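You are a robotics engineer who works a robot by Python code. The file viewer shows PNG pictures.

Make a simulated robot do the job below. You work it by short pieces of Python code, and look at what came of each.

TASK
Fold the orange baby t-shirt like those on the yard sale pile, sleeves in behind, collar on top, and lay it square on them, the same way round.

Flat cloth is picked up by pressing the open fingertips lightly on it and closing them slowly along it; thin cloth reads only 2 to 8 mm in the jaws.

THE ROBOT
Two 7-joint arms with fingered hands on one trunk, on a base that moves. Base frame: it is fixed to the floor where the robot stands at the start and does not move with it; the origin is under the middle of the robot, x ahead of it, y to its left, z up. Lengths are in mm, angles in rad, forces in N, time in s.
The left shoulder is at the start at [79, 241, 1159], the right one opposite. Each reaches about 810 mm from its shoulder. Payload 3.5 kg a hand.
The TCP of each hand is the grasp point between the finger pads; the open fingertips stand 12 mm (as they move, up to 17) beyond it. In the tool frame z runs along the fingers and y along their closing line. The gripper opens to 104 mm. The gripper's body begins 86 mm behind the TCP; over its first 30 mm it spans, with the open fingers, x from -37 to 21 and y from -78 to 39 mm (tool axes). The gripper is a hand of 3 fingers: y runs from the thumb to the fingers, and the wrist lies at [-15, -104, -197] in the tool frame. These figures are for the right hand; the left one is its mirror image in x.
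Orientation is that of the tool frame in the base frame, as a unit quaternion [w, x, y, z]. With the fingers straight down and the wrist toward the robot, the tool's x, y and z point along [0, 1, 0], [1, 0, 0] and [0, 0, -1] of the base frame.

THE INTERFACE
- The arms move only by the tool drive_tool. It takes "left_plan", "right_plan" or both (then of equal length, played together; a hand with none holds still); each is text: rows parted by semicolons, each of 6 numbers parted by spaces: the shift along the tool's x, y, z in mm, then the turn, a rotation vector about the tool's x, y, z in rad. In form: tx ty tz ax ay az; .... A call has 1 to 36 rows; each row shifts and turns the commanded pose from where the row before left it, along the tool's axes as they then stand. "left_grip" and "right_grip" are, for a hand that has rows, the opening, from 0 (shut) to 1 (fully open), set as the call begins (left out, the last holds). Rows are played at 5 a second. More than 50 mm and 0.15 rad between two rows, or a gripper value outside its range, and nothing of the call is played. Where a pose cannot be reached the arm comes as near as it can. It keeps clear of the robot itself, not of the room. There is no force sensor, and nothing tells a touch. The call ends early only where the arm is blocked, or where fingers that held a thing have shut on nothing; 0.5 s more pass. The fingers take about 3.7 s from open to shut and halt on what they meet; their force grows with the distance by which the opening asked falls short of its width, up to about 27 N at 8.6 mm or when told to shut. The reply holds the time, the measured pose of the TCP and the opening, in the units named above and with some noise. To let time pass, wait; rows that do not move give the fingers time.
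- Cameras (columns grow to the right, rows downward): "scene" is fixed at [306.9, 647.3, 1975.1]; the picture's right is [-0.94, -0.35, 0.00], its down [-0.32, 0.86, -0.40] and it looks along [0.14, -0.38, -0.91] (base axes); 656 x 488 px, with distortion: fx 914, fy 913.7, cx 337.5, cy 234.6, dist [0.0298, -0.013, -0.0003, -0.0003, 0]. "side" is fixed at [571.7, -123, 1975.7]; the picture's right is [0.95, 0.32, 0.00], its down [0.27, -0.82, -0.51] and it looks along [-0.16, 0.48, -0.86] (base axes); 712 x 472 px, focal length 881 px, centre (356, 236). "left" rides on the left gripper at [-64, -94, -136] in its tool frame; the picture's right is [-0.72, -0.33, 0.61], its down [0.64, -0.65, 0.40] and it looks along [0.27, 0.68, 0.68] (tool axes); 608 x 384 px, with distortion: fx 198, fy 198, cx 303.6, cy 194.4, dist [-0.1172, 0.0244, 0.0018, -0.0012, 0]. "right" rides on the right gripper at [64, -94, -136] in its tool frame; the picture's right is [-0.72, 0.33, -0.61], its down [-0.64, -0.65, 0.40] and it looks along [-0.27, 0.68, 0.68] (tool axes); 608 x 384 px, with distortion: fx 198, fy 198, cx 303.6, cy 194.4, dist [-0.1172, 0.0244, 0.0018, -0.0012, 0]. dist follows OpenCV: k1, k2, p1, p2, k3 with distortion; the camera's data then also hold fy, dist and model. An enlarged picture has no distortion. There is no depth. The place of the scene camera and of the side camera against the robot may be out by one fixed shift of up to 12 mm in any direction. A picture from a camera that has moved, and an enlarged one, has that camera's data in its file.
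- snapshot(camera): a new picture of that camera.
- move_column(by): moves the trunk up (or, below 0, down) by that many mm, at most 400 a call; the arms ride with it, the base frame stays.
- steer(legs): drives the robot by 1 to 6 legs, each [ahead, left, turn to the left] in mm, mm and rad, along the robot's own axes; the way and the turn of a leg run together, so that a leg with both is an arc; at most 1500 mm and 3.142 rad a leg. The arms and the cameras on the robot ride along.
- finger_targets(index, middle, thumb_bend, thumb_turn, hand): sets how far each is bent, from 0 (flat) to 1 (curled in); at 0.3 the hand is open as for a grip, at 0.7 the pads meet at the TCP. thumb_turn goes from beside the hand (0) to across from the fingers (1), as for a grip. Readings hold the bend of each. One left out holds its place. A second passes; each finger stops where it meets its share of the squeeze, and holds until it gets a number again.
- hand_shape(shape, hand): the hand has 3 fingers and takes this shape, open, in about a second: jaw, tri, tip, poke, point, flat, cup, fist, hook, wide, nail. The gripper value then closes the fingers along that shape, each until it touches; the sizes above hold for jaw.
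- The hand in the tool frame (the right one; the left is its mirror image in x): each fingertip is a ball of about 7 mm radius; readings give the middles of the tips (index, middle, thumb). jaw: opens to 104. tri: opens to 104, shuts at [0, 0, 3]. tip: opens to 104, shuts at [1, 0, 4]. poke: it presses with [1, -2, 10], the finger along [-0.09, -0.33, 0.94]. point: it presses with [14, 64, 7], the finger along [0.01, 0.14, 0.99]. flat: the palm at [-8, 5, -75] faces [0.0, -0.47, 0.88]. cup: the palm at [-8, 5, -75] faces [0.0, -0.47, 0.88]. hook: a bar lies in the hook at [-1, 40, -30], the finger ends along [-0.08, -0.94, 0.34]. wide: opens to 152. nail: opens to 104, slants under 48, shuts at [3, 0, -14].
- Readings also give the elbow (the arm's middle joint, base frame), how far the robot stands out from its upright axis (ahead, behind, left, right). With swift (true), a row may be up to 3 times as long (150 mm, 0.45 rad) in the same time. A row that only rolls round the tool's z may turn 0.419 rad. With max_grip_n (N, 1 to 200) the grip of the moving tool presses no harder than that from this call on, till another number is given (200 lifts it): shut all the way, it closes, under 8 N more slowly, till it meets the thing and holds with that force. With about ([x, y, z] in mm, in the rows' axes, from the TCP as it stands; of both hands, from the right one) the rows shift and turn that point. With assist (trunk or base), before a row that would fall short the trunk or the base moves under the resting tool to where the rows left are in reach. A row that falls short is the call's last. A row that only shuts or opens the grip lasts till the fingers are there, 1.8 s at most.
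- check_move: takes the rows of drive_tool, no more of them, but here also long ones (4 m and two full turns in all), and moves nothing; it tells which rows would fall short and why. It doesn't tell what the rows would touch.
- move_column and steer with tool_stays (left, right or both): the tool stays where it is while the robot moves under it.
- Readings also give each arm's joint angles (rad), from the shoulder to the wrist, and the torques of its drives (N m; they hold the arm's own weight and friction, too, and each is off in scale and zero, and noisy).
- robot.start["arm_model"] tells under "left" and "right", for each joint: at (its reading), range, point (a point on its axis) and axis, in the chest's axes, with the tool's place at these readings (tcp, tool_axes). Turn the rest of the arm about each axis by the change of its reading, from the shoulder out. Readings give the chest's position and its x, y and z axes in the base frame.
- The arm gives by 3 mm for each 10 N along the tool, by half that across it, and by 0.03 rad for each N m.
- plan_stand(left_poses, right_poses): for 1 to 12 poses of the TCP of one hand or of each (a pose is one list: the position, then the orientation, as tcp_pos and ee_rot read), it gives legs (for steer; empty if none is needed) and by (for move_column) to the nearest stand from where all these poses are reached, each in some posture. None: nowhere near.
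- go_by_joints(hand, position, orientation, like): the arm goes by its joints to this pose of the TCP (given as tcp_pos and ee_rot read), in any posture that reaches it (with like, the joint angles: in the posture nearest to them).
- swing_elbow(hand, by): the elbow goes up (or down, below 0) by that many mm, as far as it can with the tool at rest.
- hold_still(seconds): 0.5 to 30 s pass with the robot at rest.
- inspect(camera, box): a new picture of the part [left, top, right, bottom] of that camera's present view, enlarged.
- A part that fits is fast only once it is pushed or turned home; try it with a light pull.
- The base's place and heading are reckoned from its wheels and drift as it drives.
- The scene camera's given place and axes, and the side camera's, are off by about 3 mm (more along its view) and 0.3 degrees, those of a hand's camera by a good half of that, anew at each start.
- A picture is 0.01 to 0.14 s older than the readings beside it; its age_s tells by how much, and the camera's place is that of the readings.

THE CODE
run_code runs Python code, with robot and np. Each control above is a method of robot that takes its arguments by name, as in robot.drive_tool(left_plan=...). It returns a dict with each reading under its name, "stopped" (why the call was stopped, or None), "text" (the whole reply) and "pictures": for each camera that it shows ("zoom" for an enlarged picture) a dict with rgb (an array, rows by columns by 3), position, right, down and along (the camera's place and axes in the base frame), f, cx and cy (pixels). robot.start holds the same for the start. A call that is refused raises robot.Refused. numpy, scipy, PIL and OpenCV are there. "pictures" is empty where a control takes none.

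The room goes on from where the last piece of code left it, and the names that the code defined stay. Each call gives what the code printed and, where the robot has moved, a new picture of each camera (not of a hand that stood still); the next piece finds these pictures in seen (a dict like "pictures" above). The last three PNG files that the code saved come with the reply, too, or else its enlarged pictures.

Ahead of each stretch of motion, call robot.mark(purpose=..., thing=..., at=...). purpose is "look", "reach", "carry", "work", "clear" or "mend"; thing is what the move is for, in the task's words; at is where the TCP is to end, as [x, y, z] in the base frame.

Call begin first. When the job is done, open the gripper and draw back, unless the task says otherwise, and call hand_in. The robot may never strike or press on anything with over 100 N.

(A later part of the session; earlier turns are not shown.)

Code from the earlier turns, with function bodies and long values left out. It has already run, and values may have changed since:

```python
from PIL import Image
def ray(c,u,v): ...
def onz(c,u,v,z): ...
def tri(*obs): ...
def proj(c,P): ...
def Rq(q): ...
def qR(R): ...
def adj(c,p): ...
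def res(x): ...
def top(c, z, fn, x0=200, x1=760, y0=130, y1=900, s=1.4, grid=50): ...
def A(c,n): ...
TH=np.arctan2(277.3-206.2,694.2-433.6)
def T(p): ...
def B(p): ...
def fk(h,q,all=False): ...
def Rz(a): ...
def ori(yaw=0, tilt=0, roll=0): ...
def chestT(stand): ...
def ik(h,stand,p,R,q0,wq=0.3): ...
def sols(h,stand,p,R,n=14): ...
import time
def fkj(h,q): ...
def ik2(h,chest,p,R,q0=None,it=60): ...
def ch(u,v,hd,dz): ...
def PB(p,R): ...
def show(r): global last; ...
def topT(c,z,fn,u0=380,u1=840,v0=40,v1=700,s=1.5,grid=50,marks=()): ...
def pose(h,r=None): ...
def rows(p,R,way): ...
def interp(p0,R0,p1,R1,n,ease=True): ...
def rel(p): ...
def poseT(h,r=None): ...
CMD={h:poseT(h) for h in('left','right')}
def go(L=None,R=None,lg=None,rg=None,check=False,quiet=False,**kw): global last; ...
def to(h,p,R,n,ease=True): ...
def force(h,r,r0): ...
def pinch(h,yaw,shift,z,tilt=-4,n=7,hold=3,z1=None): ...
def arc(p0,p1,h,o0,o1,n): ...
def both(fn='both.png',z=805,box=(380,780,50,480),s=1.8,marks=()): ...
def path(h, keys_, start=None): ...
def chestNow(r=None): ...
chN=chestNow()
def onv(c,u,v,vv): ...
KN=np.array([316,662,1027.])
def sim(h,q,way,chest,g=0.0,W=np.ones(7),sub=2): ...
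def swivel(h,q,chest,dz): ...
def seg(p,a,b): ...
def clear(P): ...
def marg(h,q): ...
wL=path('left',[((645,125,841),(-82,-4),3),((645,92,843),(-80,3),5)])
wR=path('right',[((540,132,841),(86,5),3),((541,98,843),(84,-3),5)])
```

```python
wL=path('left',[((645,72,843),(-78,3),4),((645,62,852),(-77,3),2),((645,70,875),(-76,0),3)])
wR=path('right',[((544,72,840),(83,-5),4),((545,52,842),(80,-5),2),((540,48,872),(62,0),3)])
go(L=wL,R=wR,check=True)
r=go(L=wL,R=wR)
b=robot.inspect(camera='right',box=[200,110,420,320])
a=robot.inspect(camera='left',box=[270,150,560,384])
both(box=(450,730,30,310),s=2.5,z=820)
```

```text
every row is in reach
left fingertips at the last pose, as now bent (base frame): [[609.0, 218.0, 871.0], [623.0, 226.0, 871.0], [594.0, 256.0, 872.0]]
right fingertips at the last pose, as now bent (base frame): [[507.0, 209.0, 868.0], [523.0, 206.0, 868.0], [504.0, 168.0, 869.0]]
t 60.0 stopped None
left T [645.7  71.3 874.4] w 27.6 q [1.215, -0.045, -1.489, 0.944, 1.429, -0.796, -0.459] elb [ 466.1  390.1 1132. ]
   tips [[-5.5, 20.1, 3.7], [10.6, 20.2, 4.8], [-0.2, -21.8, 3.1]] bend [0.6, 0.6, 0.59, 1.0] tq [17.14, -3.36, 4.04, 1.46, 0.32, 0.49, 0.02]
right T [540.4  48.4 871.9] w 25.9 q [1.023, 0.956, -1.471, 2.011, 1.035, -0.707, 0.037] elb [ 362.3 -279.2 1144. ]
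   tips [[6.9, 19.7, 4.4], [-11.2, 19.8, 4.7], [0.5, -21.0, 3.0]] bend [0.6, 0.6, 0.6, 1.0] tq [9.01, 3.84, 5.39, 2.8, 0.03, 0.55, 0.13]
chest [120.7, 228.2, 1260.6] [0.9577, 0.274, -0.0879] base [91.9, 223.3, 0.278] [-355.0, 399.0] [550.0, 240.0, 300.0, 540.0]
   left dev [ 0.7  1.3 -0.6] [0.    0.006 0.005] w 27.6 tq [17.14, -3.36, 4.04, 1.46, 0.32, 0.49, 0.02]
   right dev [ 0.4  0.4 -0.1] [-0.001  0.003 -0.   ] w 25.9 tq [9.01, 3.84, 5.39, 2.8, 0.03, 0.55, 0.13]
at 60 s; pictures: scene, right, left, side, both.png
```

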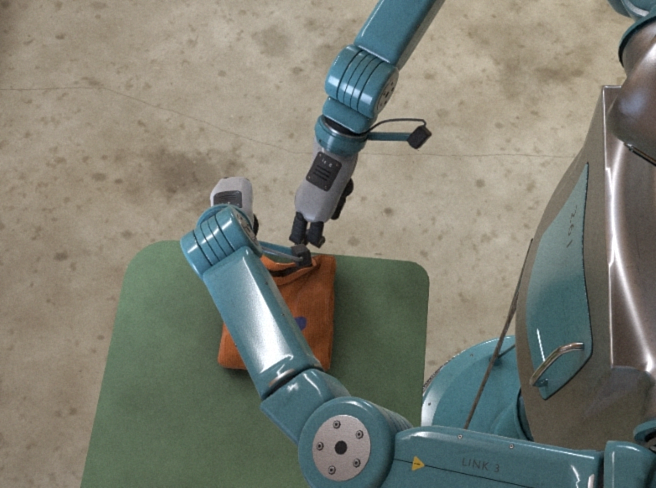

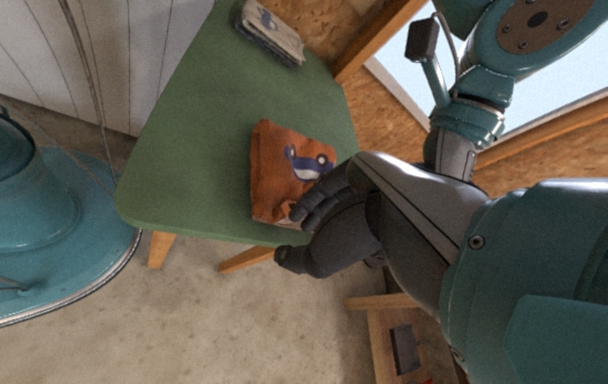

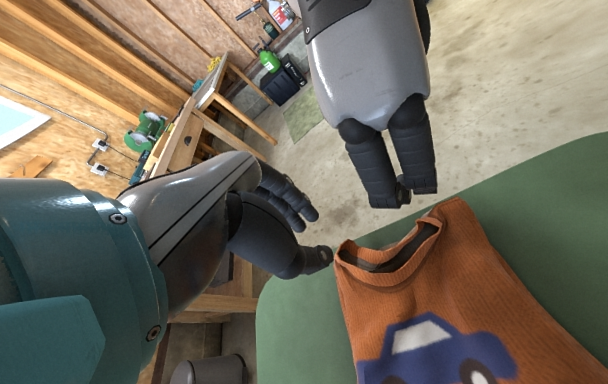

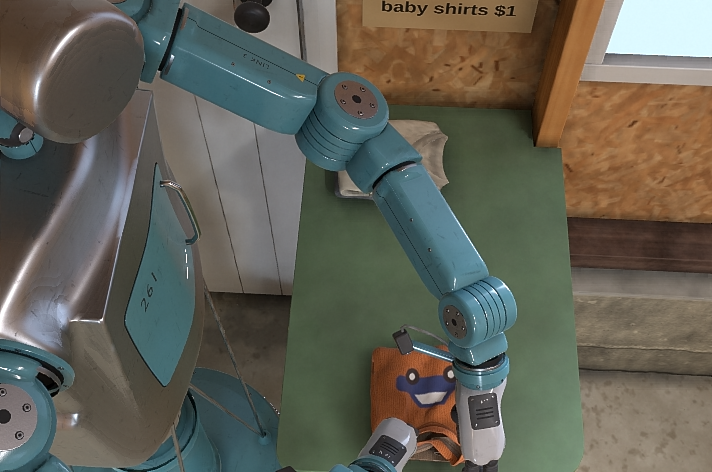

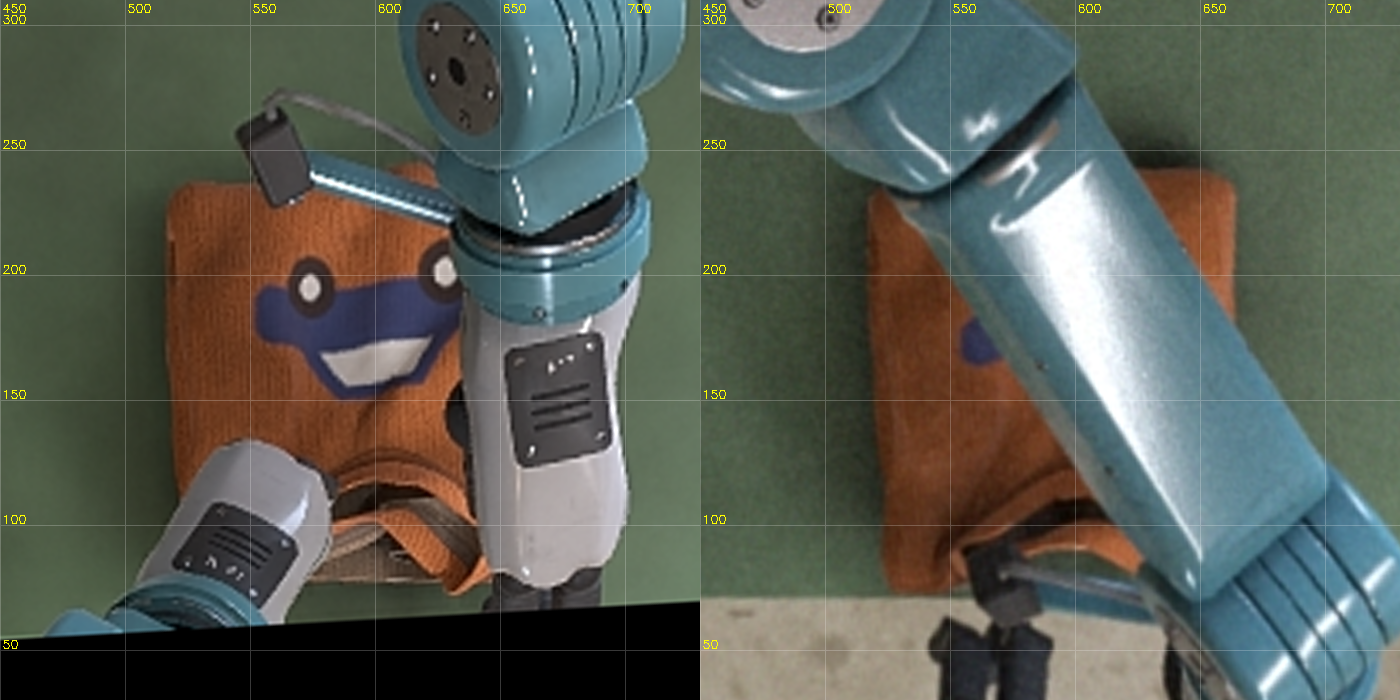

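```python
Lz=robot.inspect(camera='left',box=[310,180,520,330])['pictures']['zoom']
Rz_=robot.inspect(camera='right',box=[230,105,360,245])['pictures']['zoom']
Sz=robot.inspect(camera='side',box=[360,390,480,472])['pictures']['zoom']
```

```text
at 60 s; pictures: 165_zoom.png, 166_zoom.png, 167_zoom.png
```

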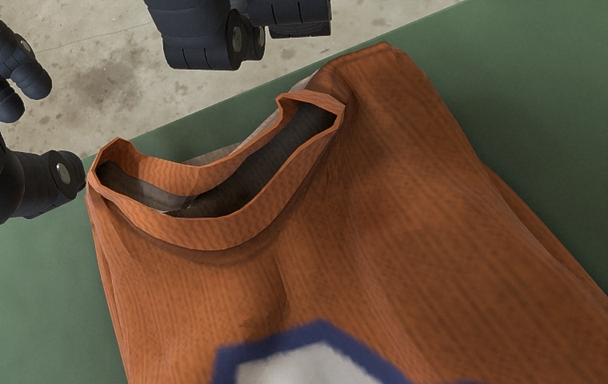

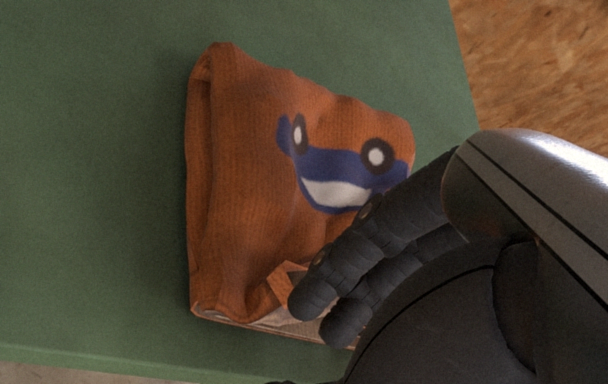

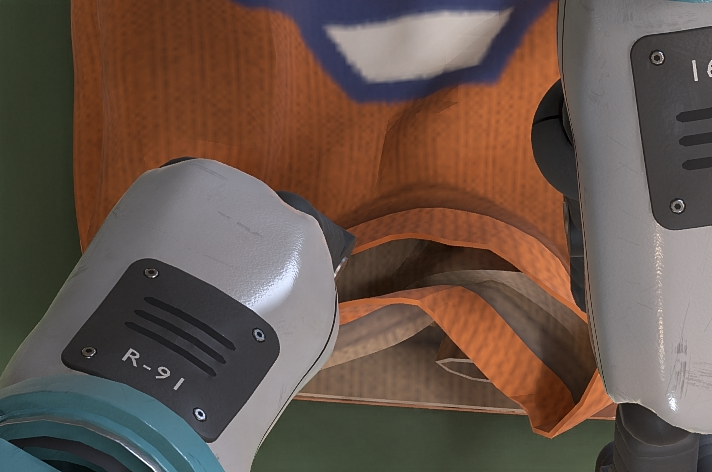

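```python
lz=A(Lz,'left');rz=A(Rz_,'right');sz=A(Sz,'side')
for n,o in {'near collar pt':[(lz,283,97),(rz,287,263)],'near shoulder':[(lz,385,45),(rz,205,305)],'far collar pt':[(lz,118,139),(sz,549,436)],'roof':[(lz,321,320),(sz,360,101),(rz,318,211)]}.items():
    p,e=tri(*o);print(n,T(p),e)
print('hem near',T(onz(rz,192,314,803)),'hem mid',T(onz(sz,420,404,802)))
bx,by,bh=last['robot x, y, heading'];S_now=(*T([bx,by,0])[:2],np.degrees(bh-TH));print(S_now)
def chS(S):
    d=Rz(np.radians(S[2]-S_now[2]));c,R=chN
    return np.array([S[0],S[1],0])+d@(c-[S_now[0],S_now[1],0]),d@R
def ride(P,S0_,S1_):
    d=Rz(np.radians(S1_[2]-S0_[2]));return np.array([S1_[0],S1_[1],0])+d@(P[0]-[S0_[0],S0_[1],0]),d@P[1]
gL=(np.array([646,123,813.]),ori(-80,-18));gR=(np.array([540,126,813.]),ori(80,18))
c0=np.array([591,124.5,813.])
def pair(c,ang,tl=-18,tr=18,yl=-80,yr=80):
    d=Rz(np.radians(ang));c=np.array(c,float)
    return (c+d@(gL[0]-c0),ori(yl+ang,tl)),(c+d@(gR[0]-c0),ori(yr+ang,tr))
def ppath(keys_):
    L=[];R=[]
    for (a,b) in zip(keys_[:-1],keys_[1:]):
        for i in range(1,b[-1]+1):
            s=i/b[-1];k=[np.array(x_,float)*(1-s)+np.array(y_,float)*s for x_,y_ in zip(a[:-1],b[:-1])]
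            l,r_=pair(*k);L.append(l);R.append(r_)
    return L,R
qL0=sim('left',last['left_joint angles'],interp(*CMD['left'],*gL,6),chN)[-1][0]
qR0=sim('right',last['right_joint angles'],interp(*CMD['right'],*gR,6),chN)[-1][0]
print(qL0,qR0,marg('left',qL0))
for S in [(147,191,40),(155,230,35),(155,230,45),(155,260,35),(155,260,45),(155,260,55),(155,300,45),(155,300,55)]:
    dS=S[2]-S_now[2]
    over=np.array([480,555,1000.]);pre=ride((over,np.eye(3)),S,S_now)[0]
    L1_,R1_=ppath([(c0,0,-18,18,0),((590,170,915),5,-8,8,5),(pre,90-dS,0,0,10)])
    o1=sim('left',qL0,L1_,chN);p1=sim('right',qR0,R1_,chN)
    cl_=[]
    for s in np.linspace(0,1,6):
        cs=chS(np.array(S_now)*(1-s)+np.array(S)*s);cl_.append(clear(fkj('left',o1[-1][0])[2]@cs[1].T+cs[0]))
    L2_,R2_=ppath([(over,90,0,0,0),((480,560,950),90,0,0,3),((566,560,850),90,-10,10,6),((610,560,870),90,0,0,3)])
    o2=sim('left',o1[-1][0],L2_,chS(S));p2=sim('right',p1[-1][0],R2_,chS(S))
    print(S,pre.round(),'L err %.0f marg %.2f clear %.0f %.0f %.0f'%(max(e for _,P,e in o1+o2),min(marg('left',q) for q,P,e in o1+o2),min(clear(P) for _,P,e in o1),min(cl_),min(clear(P) for _,P,e in o2)),'R err %.0f marg %.2f'%(max(e for _,P,e in p1+p2),min(marg('right',q) for q,P,e in p1+p2)),o2[8][0].round(2),p2[8][0].round(2))
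```

```text
near collar pt [556.9  91.9 846.3] [8.3, 8.3]
near shoulder [525.2  76.9 826.2] [2.5, 2.5]
far collar pt [632.   70.1 827.1] [0.5, 0.5]
roof [587.1 148.9 820.5] [0.5, 0.8, 0.6]
hem near [527.9  83.3 803. ] hem mid [603.7  83.1 802. ]
(np.float64(147.4), np.float64(191.2), np.float64(0.6675270626526606))
[ 1.194 -0.278 -1.552  0.438  1.475 -0.977 -0.748] [ 0.859  0.745 -1.467  1.633  1.845 -0.413 -1.106] 0.12370603746437359
(147, 191, 40) [ 636.  262. 1000.] L err 0 marg 0.29 clear 36 -53 -51 R err 386 marg 0.00 [ 1.25  0.17 -1.51  0.88  1.14 -0.85  0.27] [ 1.4   0.74 -1.62  1.91  2.42 -0.96 -1.47]
(155, 230, 35) [ 599.  276. 1000.] L err 0 marg 0.29 clear 12 -102 -100 R err 432 marg 0.00 [ 1.23  0.35 -1.53  1.22  0.97 -0.92  0.58] [ 1.22  0.02 -1.43  0.55  2.02 -1.57 -1.93]
(155, 230, 45) [ 607.  197. 1000.] L err 0 marg 0.29 clear 75 -74 -72 R err 0 marg 0.34 [ 1.24  0.05 -1.54  0.9   1.07 -0.88  0.35] [ 1.22  0.1  -1.45  0.38  2.1  -1.53 -2.05]
(155, 260, 35) [ 582.  252. 1000.] L err 0 marg 0.29 clear 25 -126 -125 R err 134 marg 0.00 [ 1.22  0.33 -1.54  1.28  0.9  -0.96  0.68] [ 1.29 -0.4  -1.48  0.03  2.06 -1.84 -2.54]
(155, 260, 45) [ 586.  175. 1000.] L err 0 marg 0.29 clear 87 -99 -97 R err 0 marg 0.57 [ 1.24  0.04 -1.56  0.98  1.   -0.91  0.47] [ 1.19  0.32 -1.46  0.76  2.1  -1.43 -1.92]
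(155, 260, 55) [ 577.   99. 1000.] L err 0 marg 0.00 clear 149 -65 -63 R err 0 marg 0.64 [ 1.23 -0.33 -1.54  0.51  1.15 -0.84  0.13] [ 1.13  0.66 -1.46  1.12  2.15 -1.28 -1.81]
(155, 300, 45) [ 558.  146. 1000.] L err 0 marg 0.29 clear 107 -129 -128 R err 0 marg 0.64 [ 1.22  0.01 -1.58  1.07  0.92 -0.95  0.6 ] [ 1.16  0.49 -1.49  1.03  2.11 -1.36 -1.86]
(155, 300, 55) [ 544.   76. 1000.] L err 0 marg 0.05 clear 154 -97 -95 R err 0 marg 0.54 [ 1.21 -0.3  -1.58  0.71  1.04 -0.88  0.34] [ 1.11  0.8  -1.49  1.3   2.16 -1.23 -1.81]
at 60 s; pictures: none, as the robot has not moved
```

```python
def trial(S,yl,yr,dz,verbose=False):
    global gL,gR
    gL=(np.array([646,123,813.]),ori(yl,-12));gR=(np.array([540,126,813.]),ori(yr,12))
    qL0=sim('left',last['left_joint angles'],interp(*CMD['left'],*gL,3),chN)[-1][0]
    qR0=sim('right',last['right_joint angles'],interp(*CMD['right'],*gR,3),chN)[-1][0]
    dS=S[2]-S_now[2]
    over=np.array([480,555,1000.]);pre=ride((over,np.eye(3)),S,S_now)[0]
    L1_,R1_=ppath([(c0,0,-12,12,yl,yr,0),((590,170,915),5,-6,6,yl,yr,3),(pre,90-dS,0,0,yl,yr,5)])
    o1=sim('left',qL0,L1_,chN);p1=sim('right',qR0,R1_,chN)
    q1=o1[-1][0]
    if dz: q1,el=swivel('left',q1,chN,dz)
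    cs=chS(S);c1=clear(fkj('left',q1)[2]@cs[1].T+cs[0])
    L2_,R2_=ppath([(over,90,0,0,yl,yr,0),((480,560,950),90,0,0,yl,yr,2),((566,560,850),90,-8,8,yl,yr,3),((610,560,870),90,0,0,yl,yr,2)])
    o2=sim('left',q1,L2_,cs);p2=sim('right',p1[-1][0],R2_,cs)
    out=dict(S=S,yl=yl,yr=yr,dz=dz,eL=round(max(e for _,P,e in o1+o2)),mL=round(float(min(marg('left',q) for q,P,e in o1+o2+[(q1,0,0),(qL0,0,0)])),2),cl=round(min([c1]+[clear(P) for _,P,e in o2+o1])),eR=round(max(e for _,P,e in p1+p2)),mR=round(float(min(marg('right',q) for q,P,e in p1+p2)),2),elb=o2[0][1][3].round().tolist(),elb2=o2[4][1][3].round().tolist())
    return out
t=time.time()
for S in [(180,220,45),(180,220,55),(190,220,65),(195,250,55),(195,250,65),(200,280,70)]:
    for yl in(-75,-55):
        for dz in(0,-60):
            print(trial(S,yl,75,dz))
print(time.time()-t)
```

```text
{'S': (180, 220, 45), 'yl': -75, 'yr': 75, 'dz': 0, 'eL': 0, 'mL': 0.29, 'cl': -70, 'eR': 0, 'mR': 0.6, 'elb': [118.0, 706.0, 1181.0], 'elb2': [222.0, 635.0, 1135.0]}
{'S': (180, 220, 45), 'yl': -75, 'yr': 75, 'dz': -60, 'eL': 0, 'mL': 0.29, 'cl': -49, 'eR': 0, 'mR': 0.6, 'elb': [114.0, 683.0, 1122.0], 'elb2': [213.0, 617.0, 1099.0]}
{'S': (180, 220, 45), 'yl': -55, 'yr': 75, 'dz': 0, 'eL': 0, 'mL': 0.35, 'cl': -63, 'eR': 0, 'mR': 0.6, 'elb': [141.0, 698.0, 1179.0], 'elb2': [230.0, 627.0, 1133.0]}
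{'S': (180, 220, 45), 'yl': -55, 'yr': 75, 'dz': -60, 'eL': 0, 'mL': 0.35, 'cl': -42, 'eR': 0, 'mR': 0.6, 'elb': [136.0, 676.0, 1121.0], 'elb2': [221.0, 610.0, 1098.0]}
{'S': (180, 220, 55), 'yl': -75, 'yr': 75, 'dz': 0, 'eL': 0, 'mL': 0.18, 'cl': -38, 'eR': 0, 'mR': 0.6, 'elb': [107.0, 673.0, 1180.0], 'elb2': [224.0, 577.0, 1139.0]}
{'S': (180, 220, 55), 'yl': -75, 'yr': 75, 'dz': -60, 'eL': 0, 'mL': 0.17, 'cl': -16, 'eR': 0, 'mR': 0.6, 'elb': [106.0, 649.0, 1122.0], 'elb2': [220.0, 565.0, 1117.0]}
{'S': (180, 220, 55), 'yl': -55, 'yr': 75, 'dz': 0, 'eL': 0, 'mL': 0.14, 'cl': -30, 'eR': 0, 'mR': 0.6, 'elb': [126.0, 665.0, 1179.0], 'elb2': [228.0, 571.0, 1137.0]}
{'S': (180, 220, 55), 'yl': -55, 'yr': 75, 'dz': -60, 'eL': 0, 'mL': 0.13, 'cl': -7, 'eR': 0, 'mR': 0.6, 'elb': [123.0, 642.0, 1121.0], 'elb2': [223.0, 559.0, 1114.0]}
{'S': (190, 220, 65), 'yl': -75, 'yr': 75, 'dz': 0, 'eL': 166, 'mL': 0.0, 'cl': -63, 'eR': 0, 'mR': 0.54, 'elb': [100.0, 638.0, 1181.0], 'elb2': [230.0, 528.0, 1160.0]}
{'S': (190, 220, 65), 'yl': -75, 'yr': 75, 'dz': -60, 'eL': 1064, 'mL': 0.0, 'cl': -86, 'eR': 0, 'mR': 0.54, 'elb': [102.0, 613.0, 1123.0], 'elb2': [233.0, 543.0, 1203.0]}
{'S': (190, 220, 65), 'yl': -55, 'yr': 75, 'dz': 0, 'eL': 899, 'mL': 0.0, 'cl': -269, 'eR': 0, 'mR': 0.54, 'elb': [115.0, 631.0, 1179.0], 'elb2': [227.0, 520.0, 1143.0]}
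{'S': (190, 220, 65), 'yl': -55, 'yr': 75, 'dz': -60, 'eL': 751, 'mL': 0.0, 'cl': -271, 'eR': 0, 'mR': 0.54, 'elb': [115.0, 606.0, 1121.0], 'elb2': [225.0, 517.0, 1134.0]}
{'S': (195, 250, 55), 'yl': -75, 'yr': 75, 'dz': 0, 'eL': 0, 'mL': 0.28, 'cl': -68, 'eR': 0, 'mR': 0.59, 'elb': [116.0, 703.0, 1175.0], 'elb2': [220.0, 623.0, 1133.0]}
{'S': (195, 250, 55), 'yl': -75, 'yr': 75, 'dz': -60, 'eL': 0, 'mL': 0.26, 'cl': -45, 'eR': 0, 'mR': 0.59, 'elb': [114.0, 679.0, 1117.0], 'elb2': [214.0, 607.0, 1102.0]}
{'S': (195, 250, 55), 'yl': -55, 'yr': 75, 'dz': 0, 'eL': 0, 'mL': 0.22, 'cl': -59, 'eR': 0, 'mR': 0.59, 'elb': [139.0, 694.0, 1174.0], 'elb2': [228.0, 614.0, 1130.0]}
{'S': (195, 250, 55), 'yl': -55, 'yr': 75, 'dz': -60, 'eL': 0, 'mL': 0.21, 'cl': -36, 'eR': 0, 'mR': 0.59, 'elb': [134.0, 671.0, 1116.0], 'elb2': [220.0, 598.0, 1101.0]}
{'S': (195, 250, 65), 'yl': -75, 'yr': 75, 'dz': 0, 'eL': 59, 'mL': 0.0, 'cl': -31, 'eR': 0, 'mR': 0.42, 'elb': [105.0, 666.0, 1176.0], 'elb2': [228.0, 555.0, 1141.0]}
{'S': (195, 250, 65), 'yl': -75, 'yr': 75, 'dz': -60, 'eL': 62, 'mL': 0.0, 'cl': -7, 'eR': 0, 'mR': 0.42, 'elb': [105.0, 641.0, 1118.0], 'elb2': [226.0, 546.0, 1126.0]}
{'S': (195, 250, 65), 'yl': -55, 'yr': 75, 'dz': 0, 'eL': 73, 'mL': 0.0, 'cl': -23, 'eR': 0, 'mR': 0.42, 'elb': [123.0, 658.0, 1175.0], 'elb2': [230.0, 550.0, 1139.0]}
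{'S': (195, 250, 65), 'yl': -55, 'yr': 75, 'dz': -60, 'eL': 76, 'mL': 0.0, 'cl': 2, 'eR': 0, 'mR': 0.42, 'elb': [121.0, 633.0, 1117.0], 'elb2': [227.0, 540.0, 1122.0]}
{'S': (200, 280, 70), 'yl': -75, 'yr': 75, 'dz': 0, 'eL': 105, 'mL': 0.0, 'cl': -39, 'eR': 0, 'mR': 0.22, 'elb': [107.0, 674.0, 1173.0], 'elb2': [209.0, 578.0, 1134.0]}
{'S': (200, 280, 70), 'yl': -75, 'yr': 75, 'dz': -60, 'eL': 107, 'mL': 0.0, 'cl': -20, 'eR': 0, 'mR': 0.22, 'elb': [107.0, 647.0, 1115.0], 'elb2': [206.0, 570.0, 1118.0]}
{'S': (200, 280, 70), 'yl': -55, 'yr': 75, 'dz': 0, 'eL': 123, 'mL': 0.0, 'cl': -30, 'eR': 0, 'mR': 0.22, 'elb': [126.0, 665.0, 1172.0], 'elb2': [209.0, 577.0, 1131.0]}
{'S': (200, 280, 70), 'yl': -55, 'yr': 75, 'dz': -60, 'eL': 124, 'mL': 0.0, 'cl': -10, 'eR': 0, 'mR': 0.22, 'elb': [124.0, 638.0, 1114.0], 'elb2': [205.0, 567.0, 1113.0]}
1.2411024570465088
at 60 s; pictures: none, as the robot has not moved
```

```python
def simf(h,q,way,chest): return sim(h,q,way,chest)
def trial2(S,yl,yr,dz,tl,tr):
    global gL,gR
    gL=(np.array([646,123,813.]),ori(yl,-12));gR=(np.array([540,126,813.]),ori(yr,12))
    qL0=sim('left',last['left_joint angles'],interp(*CMD['left'],*gL,3),chN)[-1][0]
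    qR0=sim('right',last['right_joint angles'],interp(*CMD['right'],*gR,3),chN)[-1][0]
    dS=S[2]-S_now[2]
    over=np.array([500,550,990.]);pre=ride((over,np.eye(3)),S,S_now)[0]
    L1_,R1_=ppath([(c0,0,-12,12,yl,yr,0),((590,170,915),5,-12,12,yl,yr,3),(pre,90-dS,tl,tr,yl,yr,5)])
    o1=sim('left',qL0,L1_,chN);p1=sim('right',qR0,R1_,chN)
    q1=o1[-1][0]
    if dz: q1,el=swivel('left',q1,chN,dz)
    cs=chS(S);c1=clear(fkj('left',q1)[2]@cs[1].T+cs[0])
    L2_,R2_=ppath([(over,90,tl,tr,yl,yr,0),((495,560,945),90,tl,tr,yl,yr,2),((566,560,850),90,-10,8,yl,yr,3),((610,560,865),90,0,0,yl,yr,2)])
    o2=sim('left',q1,L2_,cs);p2=sim('right',p1[-1][0],R2_,cs)
    return dict(S=S,yl=yl,yr=yr,dz=dz,tl=tl,eL=round(max(e for _,P,e in o1+o2)),mL=round(float(min(marg('left',q) for q,P,e in o1+o2+[(q1,0,0),(qL0,0,0)])),2),cl=round(min([c1]+[clear(P) for _,P,e in o2+o1])),eR=round(max(e for _,P,e in p1+p2)),mR=round(float(min(marg('right',q) for q,P,e in p1+p2)),2),elb=o2[0][1][3].round().tolist(),elb2=o2[4][1][3].round().tolist())
t=time.time();out=[]
for su in(165,190):
  for sv in(170,200,230):
    for hd in(38,45,52):
      for yl in(-70,):
        for dz in(0,-70,-130):
          for tl in(-12,-28):
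            out.append(trial2((su,sv,hd),yl,70,dz,tl,8))
print(time.time()-t)
ok=[o for o in out if o['eL']<2 and o['eR']<2 and o['mL']>.08]
for dz in(0,-70,-130):
    for o in sorted([o for o in ok if o['dz']==dz],key=lambda o:-o['cl'])[:5]: print(o)
```

```text
7.979670286178589
{'S': (165, 200, 52), 'yl': -70, 'yr': 70, 'dz': 0, 'tl': -28, 'eL': 0, 'mL': 0.15, 'cl': 16, 'eR': 0, 'mR': 0.55, 'elb': [217.0, 599.0, 1216.0], 'elb2': [239.0, 547.0, 1150.0]}
{'S': (190, 170, 52), 'yl': -70, 'yr': 70, 'dz': 0, 'tl': -28, 'eL': 0, 'mL': 0.3, 'cl': 16, 'eR': 0, 'mR': 0.55, 'elb': [218.0, 590.0, 1216.0], 'elb2': [238.0, 547.0, 1149.0]}
{'S': (190, 200, 52), 'yl': -70, 'yr': 70, 'dz': 0, 'tl': -28, 'eL': 0, 'mL': 0.31, 'cl': 16, 'eR': 0, 'mR': 0.55, 'elb': [215.0, 622.0, 1215.0], 'elb2': [232.0, 583.0, 1148.0]}
{'S': (190, 170, 52), 'yl': -70, 'yr': 70, 'dz': 0, 'tl': -12, 'eL': 0, 'mL': 0.3, 'cl': 13, 'eR': 0, 'mR': 0.55, 'elb': [158.0, 624.0, 1204.0], 'elb2': [238.0, 547.0, 1146.0]}
{'S': (165, 230, 52), 'yl': -70, 'yr': 70, 'dz': 0, 'tl': -28, 'eL': 0, 'mL': 0.19, 'cl': 7, 'eR': 0, 'mR': 0.55, 'elb': [215.0, 630.0, 1214.0], 'elb2': [233.0, 584.0, 1149.0]}
{'S': (190, 170, 52), 'yl': -70, 'yr': 70, 'dz': -70, 'tl': -12, 'eL': 0, 'mL': 0.28, 'cl': 24, 'eR': 0, 'mR': 0.55, 'elb': [160.0, 600.0, 1136.0], 'elb2': [234.0, 532.0, 1119.0]}
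{'S': (165, 200, 52), 'yl': -70, 'yr': 70, 'dz': -70, 'tl': -12, 'eL': 0, 'mL': 0.13, 'cl': 21, 'eR': 0, 'mR': 0.55, 'elb': [161.0, 614.0, 1135.0], 'elb2': [235.0, 535.0, 1128.0]}
{'S': (165, 200, 52), 'yl': -70, 'yr': 70, 'dz': -70, 'tl': -28, 'eL': 0, 'mL': 0.1, 'cl': 16, 'eR': 0, 'mR': 0.55, 'elb': [224.0, 566.0, 1149.0], 'elb2': [236.0, 525.0, 1118.0]}
{'S': (190, 170, 52), 'yl': -70, 'yr': 70, 'dz': -70, 'tl': -28, 'eL': 0, 'mL': 0.24, 'cl': 16, 'eR': 0, 'mR': 0.55, 'elb': [225.0, 561.0, 1149.0], 'elb2': [235.0, 522.0, 1108.0]}
{'S': (165, 230, 52), 'yl': -70, 'yr': 70, 'dz': -70, 'tl': -28, 'eL': 0, 'mL': 0.15, 'cl': 15, 'eR': 0, 'mR': 0.55, 'elb': [219.0, 600.0, 1147.0], 'elb2': [226.0, 559.0, 1107.0]}
{'S': (190, 170, 52), 'yl': -70, 'yr': 70, 'dz': -130, 'tl': -12, 'eL': 0, 'mL': 0.19, 'cl': 31, 'eR': 0, 'mR': 0.55, 'elb': [184.0, 543.0, 1077.0], 'elb2': [239.0, 505.0, 1097.0]}
{'S': (190, 200, 52), 'yl': -70, 'yr': 70, 'dz': -130, 'tl': -12, 'eL': 0, 'mL': 0.22, 'cl': 16, 'eR': 0, 'mR': 0.55, 'elb': [179.0, 575.0, 1075.0], 'elb2': [228.0, 533.0, 1083.0]}
{'S': (165, 230, 52), 'yl': -70, 'yr': 70, 'dz': -130, 'tl': -12, 'eL': 0, 'mL': 0.1, 'cl': 13, 'eR': 0, 'mR': 0.55, 'elb': [179.0, 582.0, 1075.0], 'elb2': [228.0, 540.0, 1094.0]}
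{'S': (165, 200, 45), 'yl': -70, 'yr': 70, 'dz': -130, 'tl': -12, 'eL': 0, 'mL': 0.31, 'cl': 6, 'eR': 0, 'mR': 0.38, 'elb': [178.0, 594.0, 1076.0], 'elb2': [224.0, 550.0, 1079.0]}
{'S': (190, 230, 52), 'yl': -70, 'yr': 70, 'dz': -130, 'tl': -12, 'eL': 0, 'mL': 0.24, 'cl': -1, 'eR': 0, 'mR': 0.55, 'elb': [178.0, 604.0, 1074.0], 'elb2': [222.0, 561.0, 1074.0]}
at 60 s; pictures: none, as the robot has not moved
```

```python
g=robot.inspect(camera='right',box=[60,190,220,290])['pictures']['zoom']
def clears(P):
    return np.array([np.linalg.norm(P[3]-KN)-62-26,min(seg(KN,P[1],P[3]),seg(KN,P[4],P[5]))-45-26,705-P[3][1]-62,705-P[5][1]-52])
def trial3(S,yl,yr,tl,tr,over,full=False):
    global gL,gR
    gL=(np.array([646,123,813.]),ori(yl,-12));gR=(np.array([540,126,813.]),ori(yr,12))
    qL0=sim('left',last['left_joint angles'],interp(*CMD['left'],*gL,3),chN)[-1][0]
    qR0=sim('right',last['right_joint angles'],interp(*CMD['right'],*gR,3),chN)[-1][0]
    dS=S[2]-S_now[2]
    over=np.array(over,float);pre=ride((over,np.eye(3)),S,S_now)[0]
    L1_,R1_=ppath([(c0,0,-12,12,yl,yr,0),((590,170,915),5,-12,12,yl,yr,3),(pre,90-dS,tl,tr,yl,yr,5)])
    o1=sim('left',qL0,L1_,chN);p1=sim('right',qR0,R1_,chN)
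    q1=o1[-1][0];cs=chS(S)
    L2_,R2_=ppath([(over,90,tl,tr,yl,yr,0),((500,560,945),90,tl,tr,yl,yr,2),((566,560,850),90,-10,8,yl,yr,4),((605,560,865),90,0,0,yl,yr,2)])
    o2=sim('left',q1,L2_,cs);p2=sim('right',p1[-1][0],R2_,cs)
    cc=np.min([clears(fkj('left',q1)[2]@cs[1].T+cs[0])]+[clears(P) for _,P,e in o2+o1],0).round()
    return dict(S=S,yl=yl,yr=yr,tl=tl,eL=round(max(e for _,P,e in o1+o2)),mL=round(float(min(marg('left',q) for q,P,e in o1+o2+[(qL0,0,0)])),2),cl=cc.tolist(),eR=round(max(e for _,P,e in p1+p2)),mR=round(float(min(marg('right',q) for q,P,e in p1+p2)),2),pre=pre.round().tolist())
out=[]
for su,sv in((147,191),(160,180),(165,195),(160,160)):
    for hd in(44,48,52):
        for yl in(-70,-58):
            for tl in(-12,-22):
                out.append(trial3((su,sv,hd),yl,70,tl,8,(505,550,990)))
for o in sorted([o for o in out if o['eL']<2 and o['eR']<2 and o['mL']>.1],key=lambda o:-min(o['cl']))[:14]: print(o)
```

```text
{'S': (165, 195, 52), 'yl': -70, 'yr': 70, 'tl': -22, 'eL': 0, 'mL': 0.19, 'cl': [101.0, 47.0, 32.0, 32.0], 'eR': 0, 'mR': 0.55, 'pre': [637.0, 148.0, 990.0]}
{'S': (165, 195, 52), 'yl': -58, 'yr': 70, 'tl': -22, 'eL': 0, 'mL': 0.17, 'cl': [101.0, 52.0, 32.0, 37.0], 'eR': 0, 'mR': 0.55, 'pre': [637.0, 148.0, 990.0]}
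{'S': (147, 191, 48), 'yl': -70, 'yr': 70, 'tl': -22, 'eL': 0, 'mL': 0.22, 'cl': [101.0, 47.0, 30.0, 32.0], 'eR': 0, 'mR': 0.3, 'pre': [654.0, 171.0, 990.0]}
{'S': (147, 191, 48), 'yl': -58, 'yr': 70, 'tl': -22, 'eL': 0, 'mL': 0.2, 'cl': [101.0, 52.0, 30.0, 37.0], 'eR': 0, 'mR': 0.3, 'pre': [654.0, 171.0, 990.0]}
{'S': (160, 180, 48), 'yl': -70, 'yr': 70, 'tl': -22, 'eL': 0, 'mL': 0.31, 'cl': [96.0, 42.0, 30.0, 32.0], 'eR': 0, 'mR': 0.27, 'pre': [653.0, 188.0, 990.0]}
{'S': (160, 180, 48), 'yl': -58, 'yr': 70, 'tl': -22, 'eL': 0, 'mL': 0.29, 'cl': [96.0, 48.0, 30.0, 37.0], 'eR': 0, 'mR': 0.27, 'pre': [653.0, 188.0, 990.0]}
{'S': (160, 180, 48), 'yl': -58, 'yr': 70, 'tl': -12, 'eL': 0, 'mL': 0.29, 'cl': [96.0, 44.0, 12.0, 57.0], 'eR': 0, 'mR': 0.27, 'pre': [653.0, 188.0, 990.0]}
{'S': (165, 195, 48), 'yl': -70, 'yr': 70, 'tl': -22, 'eL': 0, 'mL': 0.31, 'cl': [83.0, 32.0, 12.0, 32.0], 'eR': 0, 'mR': 0.55, 'pre': [639.0, 182.0, 990.0]}
{'S': (165, 195, 48), 'yl': -58, 'yr': 70, 'tl': -22, 'eL': 0, 'mL': 0.33, 'cl': [83.0, 38.0, 12.0, 37.0], 'eR': 0, 'mR': 0.55, 'pre': [639.0, 182.0, 990.0]}
{'S': (165, 195, 52), 'yl': -58, 'yr': 70, 'tl': -12, 'eL': 0, 'mL': 0.17, 'cl': [98.0, 45.0, 12.0, 57.0], 'eR': 0, 'mR': 0.55, 'pre': [637.0, 148.0, 990.0]}
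{'S': (147, 191, 48), 'yl': -58, 'yr': 70, 'tl': -12, 'eL': 0, 'mL': 0.2, 'cl': [98.0, 45.0, 9.0, 57.0], 'eR': 0, 'mR': 0.3, 'pre': [654.0, 171.0, 990.0]}
{'S': (160, 180, 48), 'yl': -70, 'yr': 70, 'tl': -12, 'eL': 0, 'mL': 0.31, 'cl': [95.0, 40.0, 9.0, 45.0], 'eR': 0, 'mR': 0.27, 'pre': [653.0, 188.0, 990.0]}
{'S': (165, 195, 52), 'yl': -70, 'yr': 70, 'tl': -12, 'eL': 0, 'mL': 0.19, 'cl': [98.0, 41.0, 9.0, 45.0], 'eR': 0, 'mR': 0.55, 'pre': [637.0, 148.0, 990.0]}
{'S': (147, 191, 48), 'yl': -70, 'yr': 70, 'tl': -12, 'eL': 0, 'mL': 0.22, 'cl': [98.0, 41.0, 6.0, 45.0], 'eR': 0, 'mR': 0.3, 'pre': [654.0, 171.0, 990.0]}
at 60 s; pictures: 168_zoom.png
```

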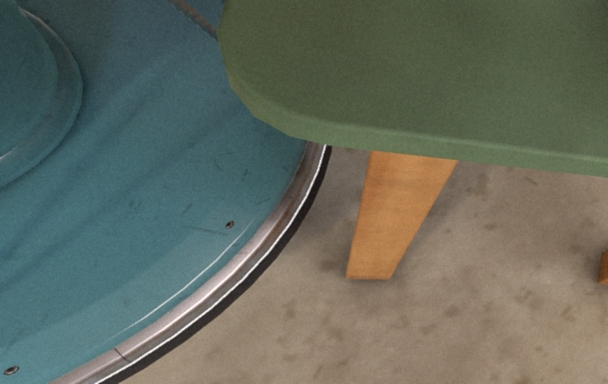

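```python
print(trial3((147.4,191.2,49),-76,76,-22,8,(505,550,990)))
print(trial3((147.4,191.2,50),-76,74,-22,8,(505,550,990)))
wL=path('left',[((640,90,866),(-76,-5),2),((639,96,850),(-76,-7),3)])
wR=path('right',[((542,85,868),(72,5),2),((542,97,850),(75,7),3)])
t1=path('left',[((639,96,814),(-76,-7),2),((633,122,812),(-76,-14),2)],wL[-1]);t2=path('right',[((542,97,814),(75,7),2),((548,123,812),(75,14),2)],wR[-1])
a={'left_plan':rows(*CMD['left'],wL+t1),'right_plan':rows(*CMD['right'],wR+t2)}
t=robot.check_move(**a)['text'];print(t)
if t.startswith('every row'):
    robot.mark(purpose='reach',thing='folded orange t-shirt, collar end corners',at=B((639,96,814)).round().tolist())
    r=go(L=wL,R=wR,lg=0.56,rg=0.51)
    cl=A(robot.snapshot(camera='left')['pictures']['left'],'left');cr=A(robot.snapshot(camera='right')['pictures']['right'],'right')
    mk=[(poseT(h)[0]+poseT(h)[1]@np.array(tp))[:2] for h in CMD for tp in r[h+'_fingertips']];print(np.round(mk))
    Image.fromarray(np.hstack([topT(c,820,None,490,700,30,200,3.4,20,marks=mk) for c in(cl,cr)])).save('h.png')
```

```text
{'S': (147.4, 191.2, 49), 'yl': -76, 'yr': 76, 'tl': -22, 'eL': 0, 'mL': 0.11, 'cl': [105.0, 50.0, 35.0, 29.0], 'eR': 67, 'mR': 0.0, 'pre': [653.0, 163.0, 990.0]}
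{'S': (147.4, 191.2, 50), 'yl': -76, 'yr': 74, 'tl': -22, 'eL': 38, 'mL': 0.0, 'cl': [110.0, 53.0, 41.0, 29.0], 'eR': 0, 'mR': 0.39, 'pre': [653.0, 154.0, 990.0]}
every row is in reach
left fingertips at the last pose, as now bent (base frame): [[583.0, 266.0, 803.0], [597.0, 274.0, 803.0], [568.0, 303.0, 814.0]]
right fingertips at the last pose, as now bent (base frame): [[490.0, 283.0, 813.0], [507.0, 283.0, 813.0], [496.0, 243.0, 804.0]]
t 61.4 stopped None
left T [639.7  96.5 850.2] w 56.0 q [1.211, -0.051, -1.534, 0.913, 1.396, -0.859, -0.438] elb [ 464.6  388.4 1130. ]
   tips [[-5.2, 35.8, 3.5], [11.3, 35.7, 4.1], [-0.6, -37.2, 2.6]] bend [0.48, 0.48, 0.5, 1.0] tq [16.56, -3.29, 3.75, 1.35, 0.22, 0.48, 0.04]
right T [542.1  97.2 849.8] w 52.1 q [1.038, 0.831, -1.555, 1.843, 1.321, -0.532, -0.393] elb [ 384.9 -253.2 1129. ]
   tips [[6.7, 33.1, 4.2], [-10.4, 33.7, 3.6], [0.4, -34.0, 3.8]] bend [0.5, 0.5, 0.5, 1.0] tq [9.88, 2.52, 5.33, 2.73, 0.19, 0.59, 0.16]
chest [120.5, 228.1, 1261.0] [0.9577, 0.274, -0.0876] base [91.9, 223.3, 0.278] [-355.0, 399.0] [550.0, 240.0, 300.0, 510.0]
   left dev [0.7 0.5 0.2] [-0.004  0.001  0.004] w 56.0 tq [16.56, -3.29, 3.75, 1.35, 0.22, 0.48, 0.04]
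   right dev [ 0.1  0.2 -0.2] [ 0.002  0.008 -0.002] w 52.1 tq [9.88, 2.52, 5.33, 2.73, 0.19, 0.59, 0.16]
[[643.  61.]
 [659.  65.]
 [630. 132.]
 [544. 131.]
 [561. 127.]
 [533.  65.]]
at 61 s; pictures: scene, right, left, side, h.png
```

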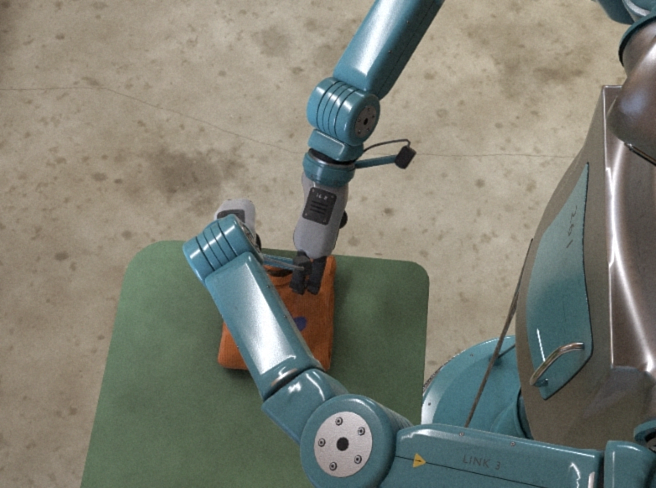

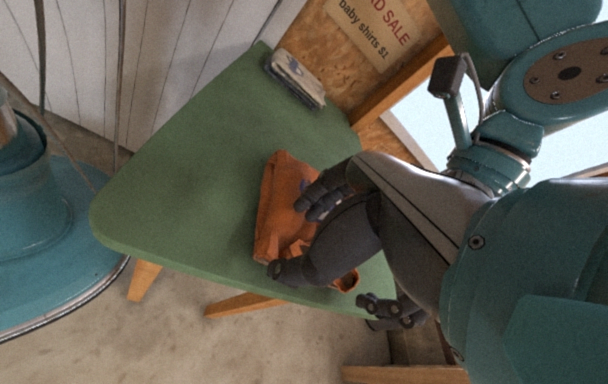

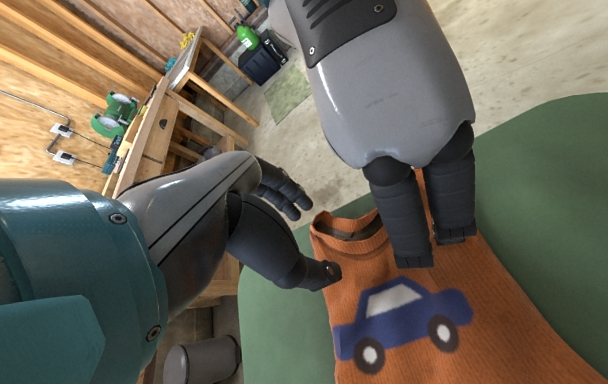

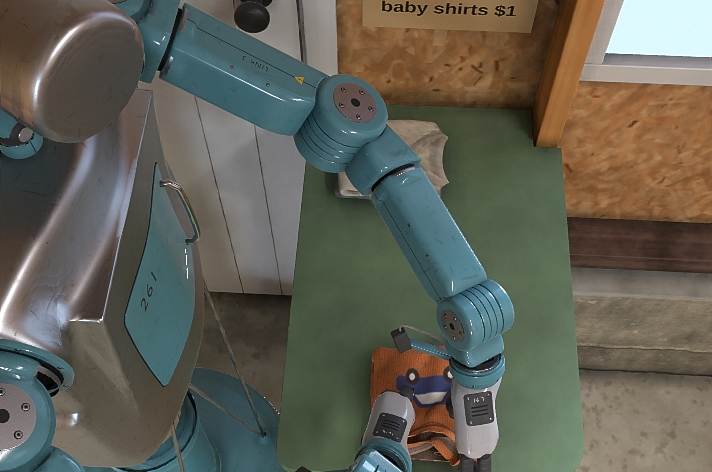

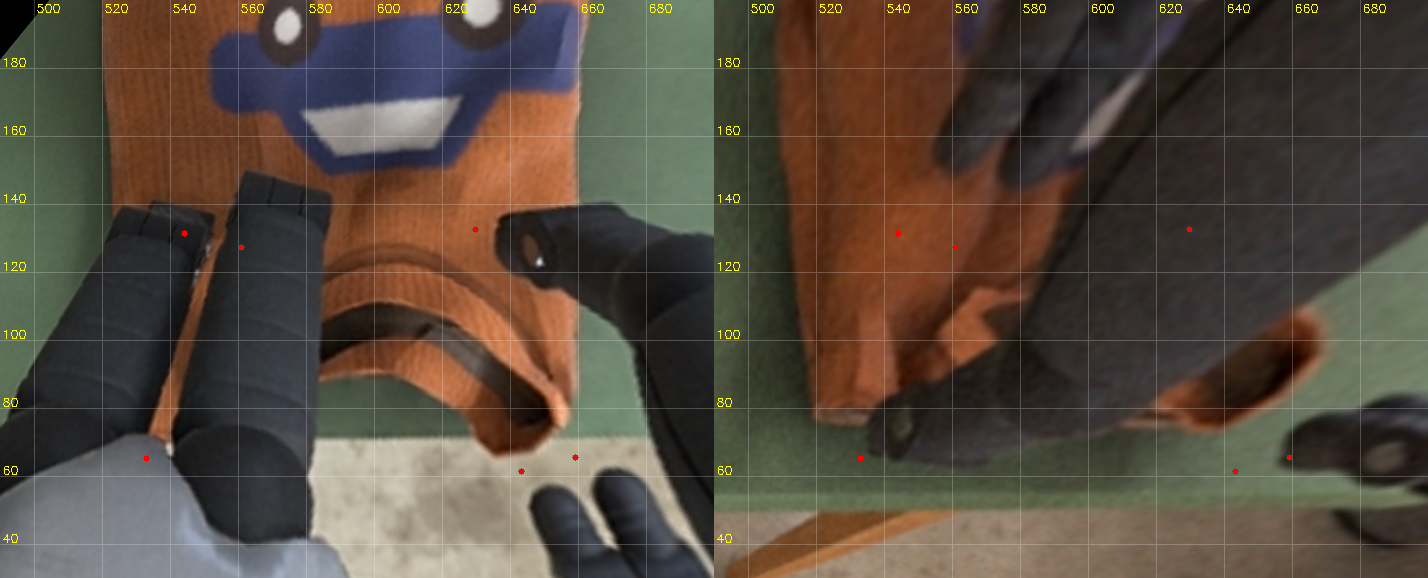

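```python
r0=last
r=go(L=path('left',[((640,96.5,826),(-76,-7),3),((640,97.5,814.5),(-76,-7),3)]),R=path('right',[((541,97,826),(75,7),3),((541,98,814.5),(75,7),3)]))
print([force(h,r,r0) for h in CMD])
b=robot.inspect(camera='right',box=[230,160,420,340])
a=robot.inspect(camera='left',box=[260,150,500,320])
```

```text
t 63.0 stopped None
left T [640.3  98.1 815.8] w 56.3 q [1.145, -0.106, -1.515, 0.761, 1.414, -0.813, -0.562] elb [ 452.9  371.9 1115. ]
   tips [[-5.2, 35.8, 3.5], [11.3, 35.7, 4.1], [-0.4, -37.9, 2.2]] bend [0.48, 0.48, 0.5, 1.0] tq [15.27, -3.09, 2.42, 1.27, 0.15, 0.13, 0.09]
right T [541.3  98.5 816.8] w 52.1 q [0.983, 0.787, -1.571, 1.749, 1.34, -0.471, -0.473] elb [ 383.4 -243.5 1113. ]
   tips [[6.7, 33.1, 4.2], [-10.4, 33.7, 3.6], [0.4, -34.0, 3.8]] bend [0.5, 0.5, 0.5, 1.0] tq [8.84, 3.55, 4.06, 2.07, 0.22, 0.25, 0.02]
chest [120.0, 228.0, 1261.1] [0.9578, 0.2739, -0.0871] base [91.9, 223.3, 0.278] [-355.0, 399.0] [550.0, 240.0, 300.0, 500.0]
   left dev [0.3 0.6 1.3] [-0.004 -0.001  0.004] w 56.3 tq [15.27, -3.09, 2.42, 1.27, 0.15, 0.13, 0.09]
   right dev [0.3 0.5 2.3] [ 0.005  0.005 -0.002] w 52.1 tq [8.84, 3.55, 4.06, 2.07, 0.22, 0.25, 0.02]
[array([1. , 0. , 3.2]), array([0.2, 0.2, 2.9])]
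at 63 s; pictures: scene, right, left, side, 175_zoom.png, 176_zoom.png
```

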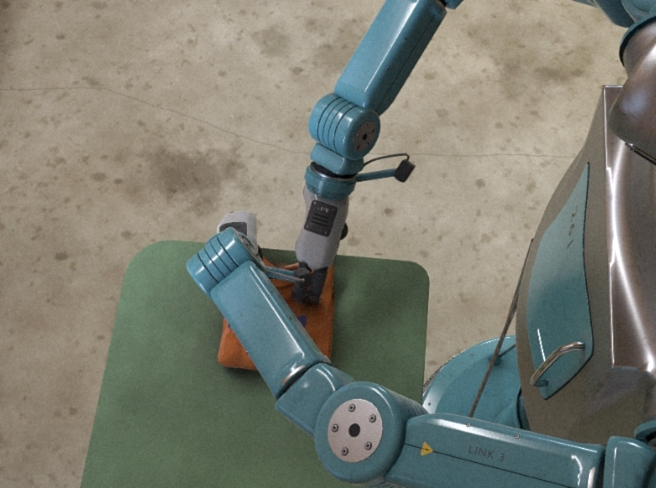

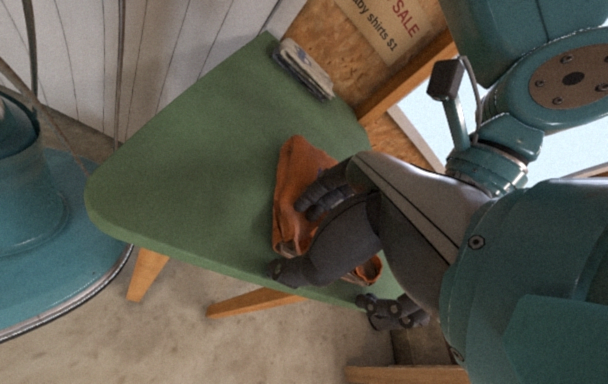

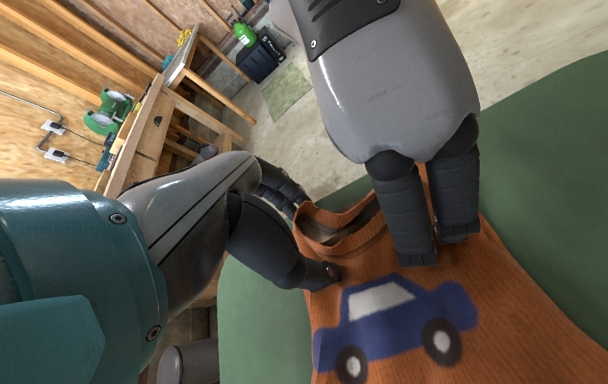

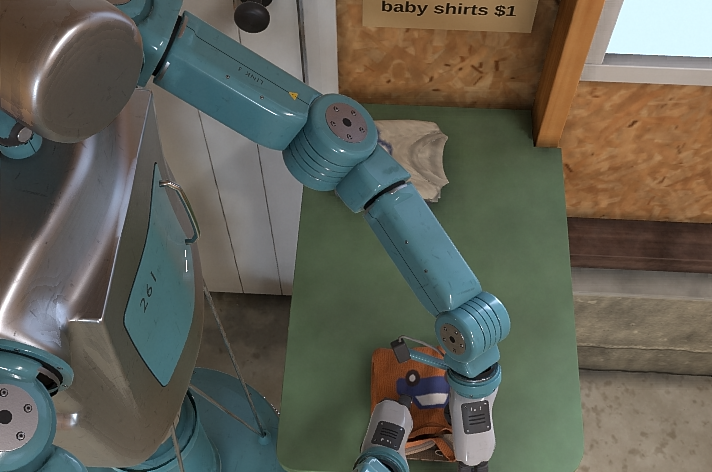

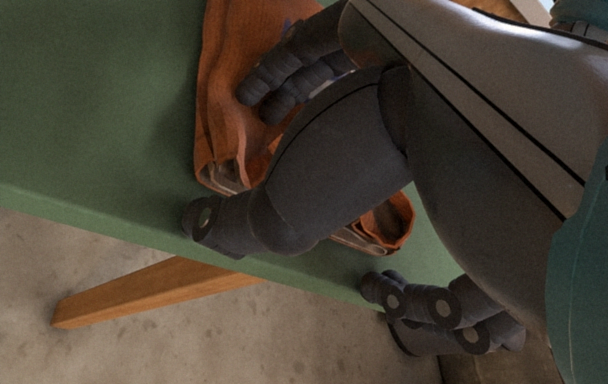

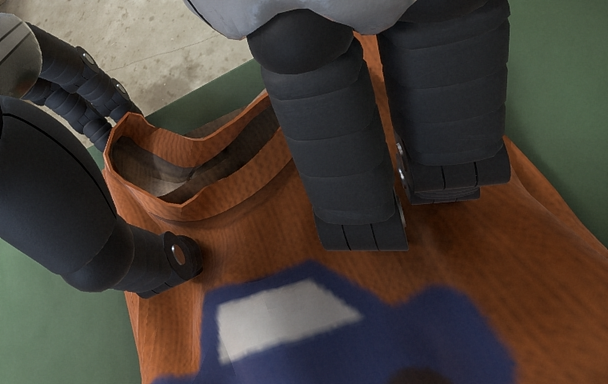

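```python
def pinch2(h,yaw,shift,z0,z1,t0,t1,n,hold):
    p0,R0=CMD[h];d=Rz(np.radians(yaw))@[1,0,0];w=[]
    for i in range(1,n+1):
        s=i/n;p=p0+d*shift*s;p[2]=z0+(z1-z0)*s*s
        w.append((p,ori(yaw,t0+(t1-t0)*s)))
    return w+[w[-1]]*hold
wL=pinch2('left',-76,-27,813.8,811.5,-7,-17,9,5);wR=pinch2('right',75,27,814,811.5,7,18,9,5)
a={'left_plan':rows(*CMD['left'],wL),'right_plan':rows(*CMD['right'],wR)}
t=robot.check_move(**a)['text'];print(t)
if t.startswith('every row'):
    r=go(L=wL,R=wR,lg=0,rg=0)
    print([force(h,r,r0) for h in CMD])
    b=robot.inspect(camera='right',box=[230,160,420,340])
    a=robot.inspect(camera='left',box=[260,150,500,320])
    c=robot.inspect(camera='side',box=[355,335,515,472])
```

```text
every row is in reach
left fingertips at the last pose, as now bent (base frame): [[590.0, 255.0, 797.0], [605.0, 263.0, 797.0], [561.0, 319.0, 819.0]]
right fingertips at the last pose, as now bent (base frame): [[490.0, 297.0, 818.0], [507.0, 297.0, 818.0], [496.0, 233.0, 798.0]]
t 66.5 stopped None
left T [633.1 123.3 814.6] w 0.0 q [1.185, -0.148, -1.571, 0.714, 1.374, -0.955, -0.492] elb [ 455.5  358.8 1125. ]
   tips [[-4.3, 2.8, 4.2], [11.3, 0.5, 5.1], [1.8, -16.0, 3.2]] bend [0.7, 0.71, 0.65, 1.0] tq [13.99, -1.43, 1.94, 0.77, -0.13, 0.33, -0.07]
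right T [550.2 124.8 818. ] w 0.0 q [0.86, 0.761, -1.47, 1.667, 1.703, -0.337, -0.916] elb [ 369.7 -236.7 1091. ]
   tips [[6.1, 0.1, 2.8], [-10.3, 3.2, 3.8], [-1.3, -14.0, 2.5]] bend [0.71, 0.71, 0.66, 1.0] tq [4.84, 4.11, 0.72, 0.65, -0.19, -0.92, 0.09]
chest [119.2, 228.0, 1261.1] [0.9578, 0.2741, -0.0865] base [91.8, 223.3, 0.278] [-355.0, 399.0] [550.0, 240.0, 300.0, 500.0]
   left dev [-0.4 -0.4  3.1] [-0.002  0.001  0.004] w 0.0 tq [13.99, -1.43, 1.94, 0.77, -0.13, 0.33, -0.07]
   right dev [2.3 0.7 6.5] [ 0.006 -0.006 -0.005] w 0.0 tq [4.84, 4.11, 0.72, 0.65, -0.19, -0.92, 0.09]
[array([-0.5, -0.1,  7. ]), array([ 2.8,  0.7, 10.2])]
at 67 s; pictures: scene, right, left, side, 180_zoom.png, 181_zoom.png, 182_zoom.png
```

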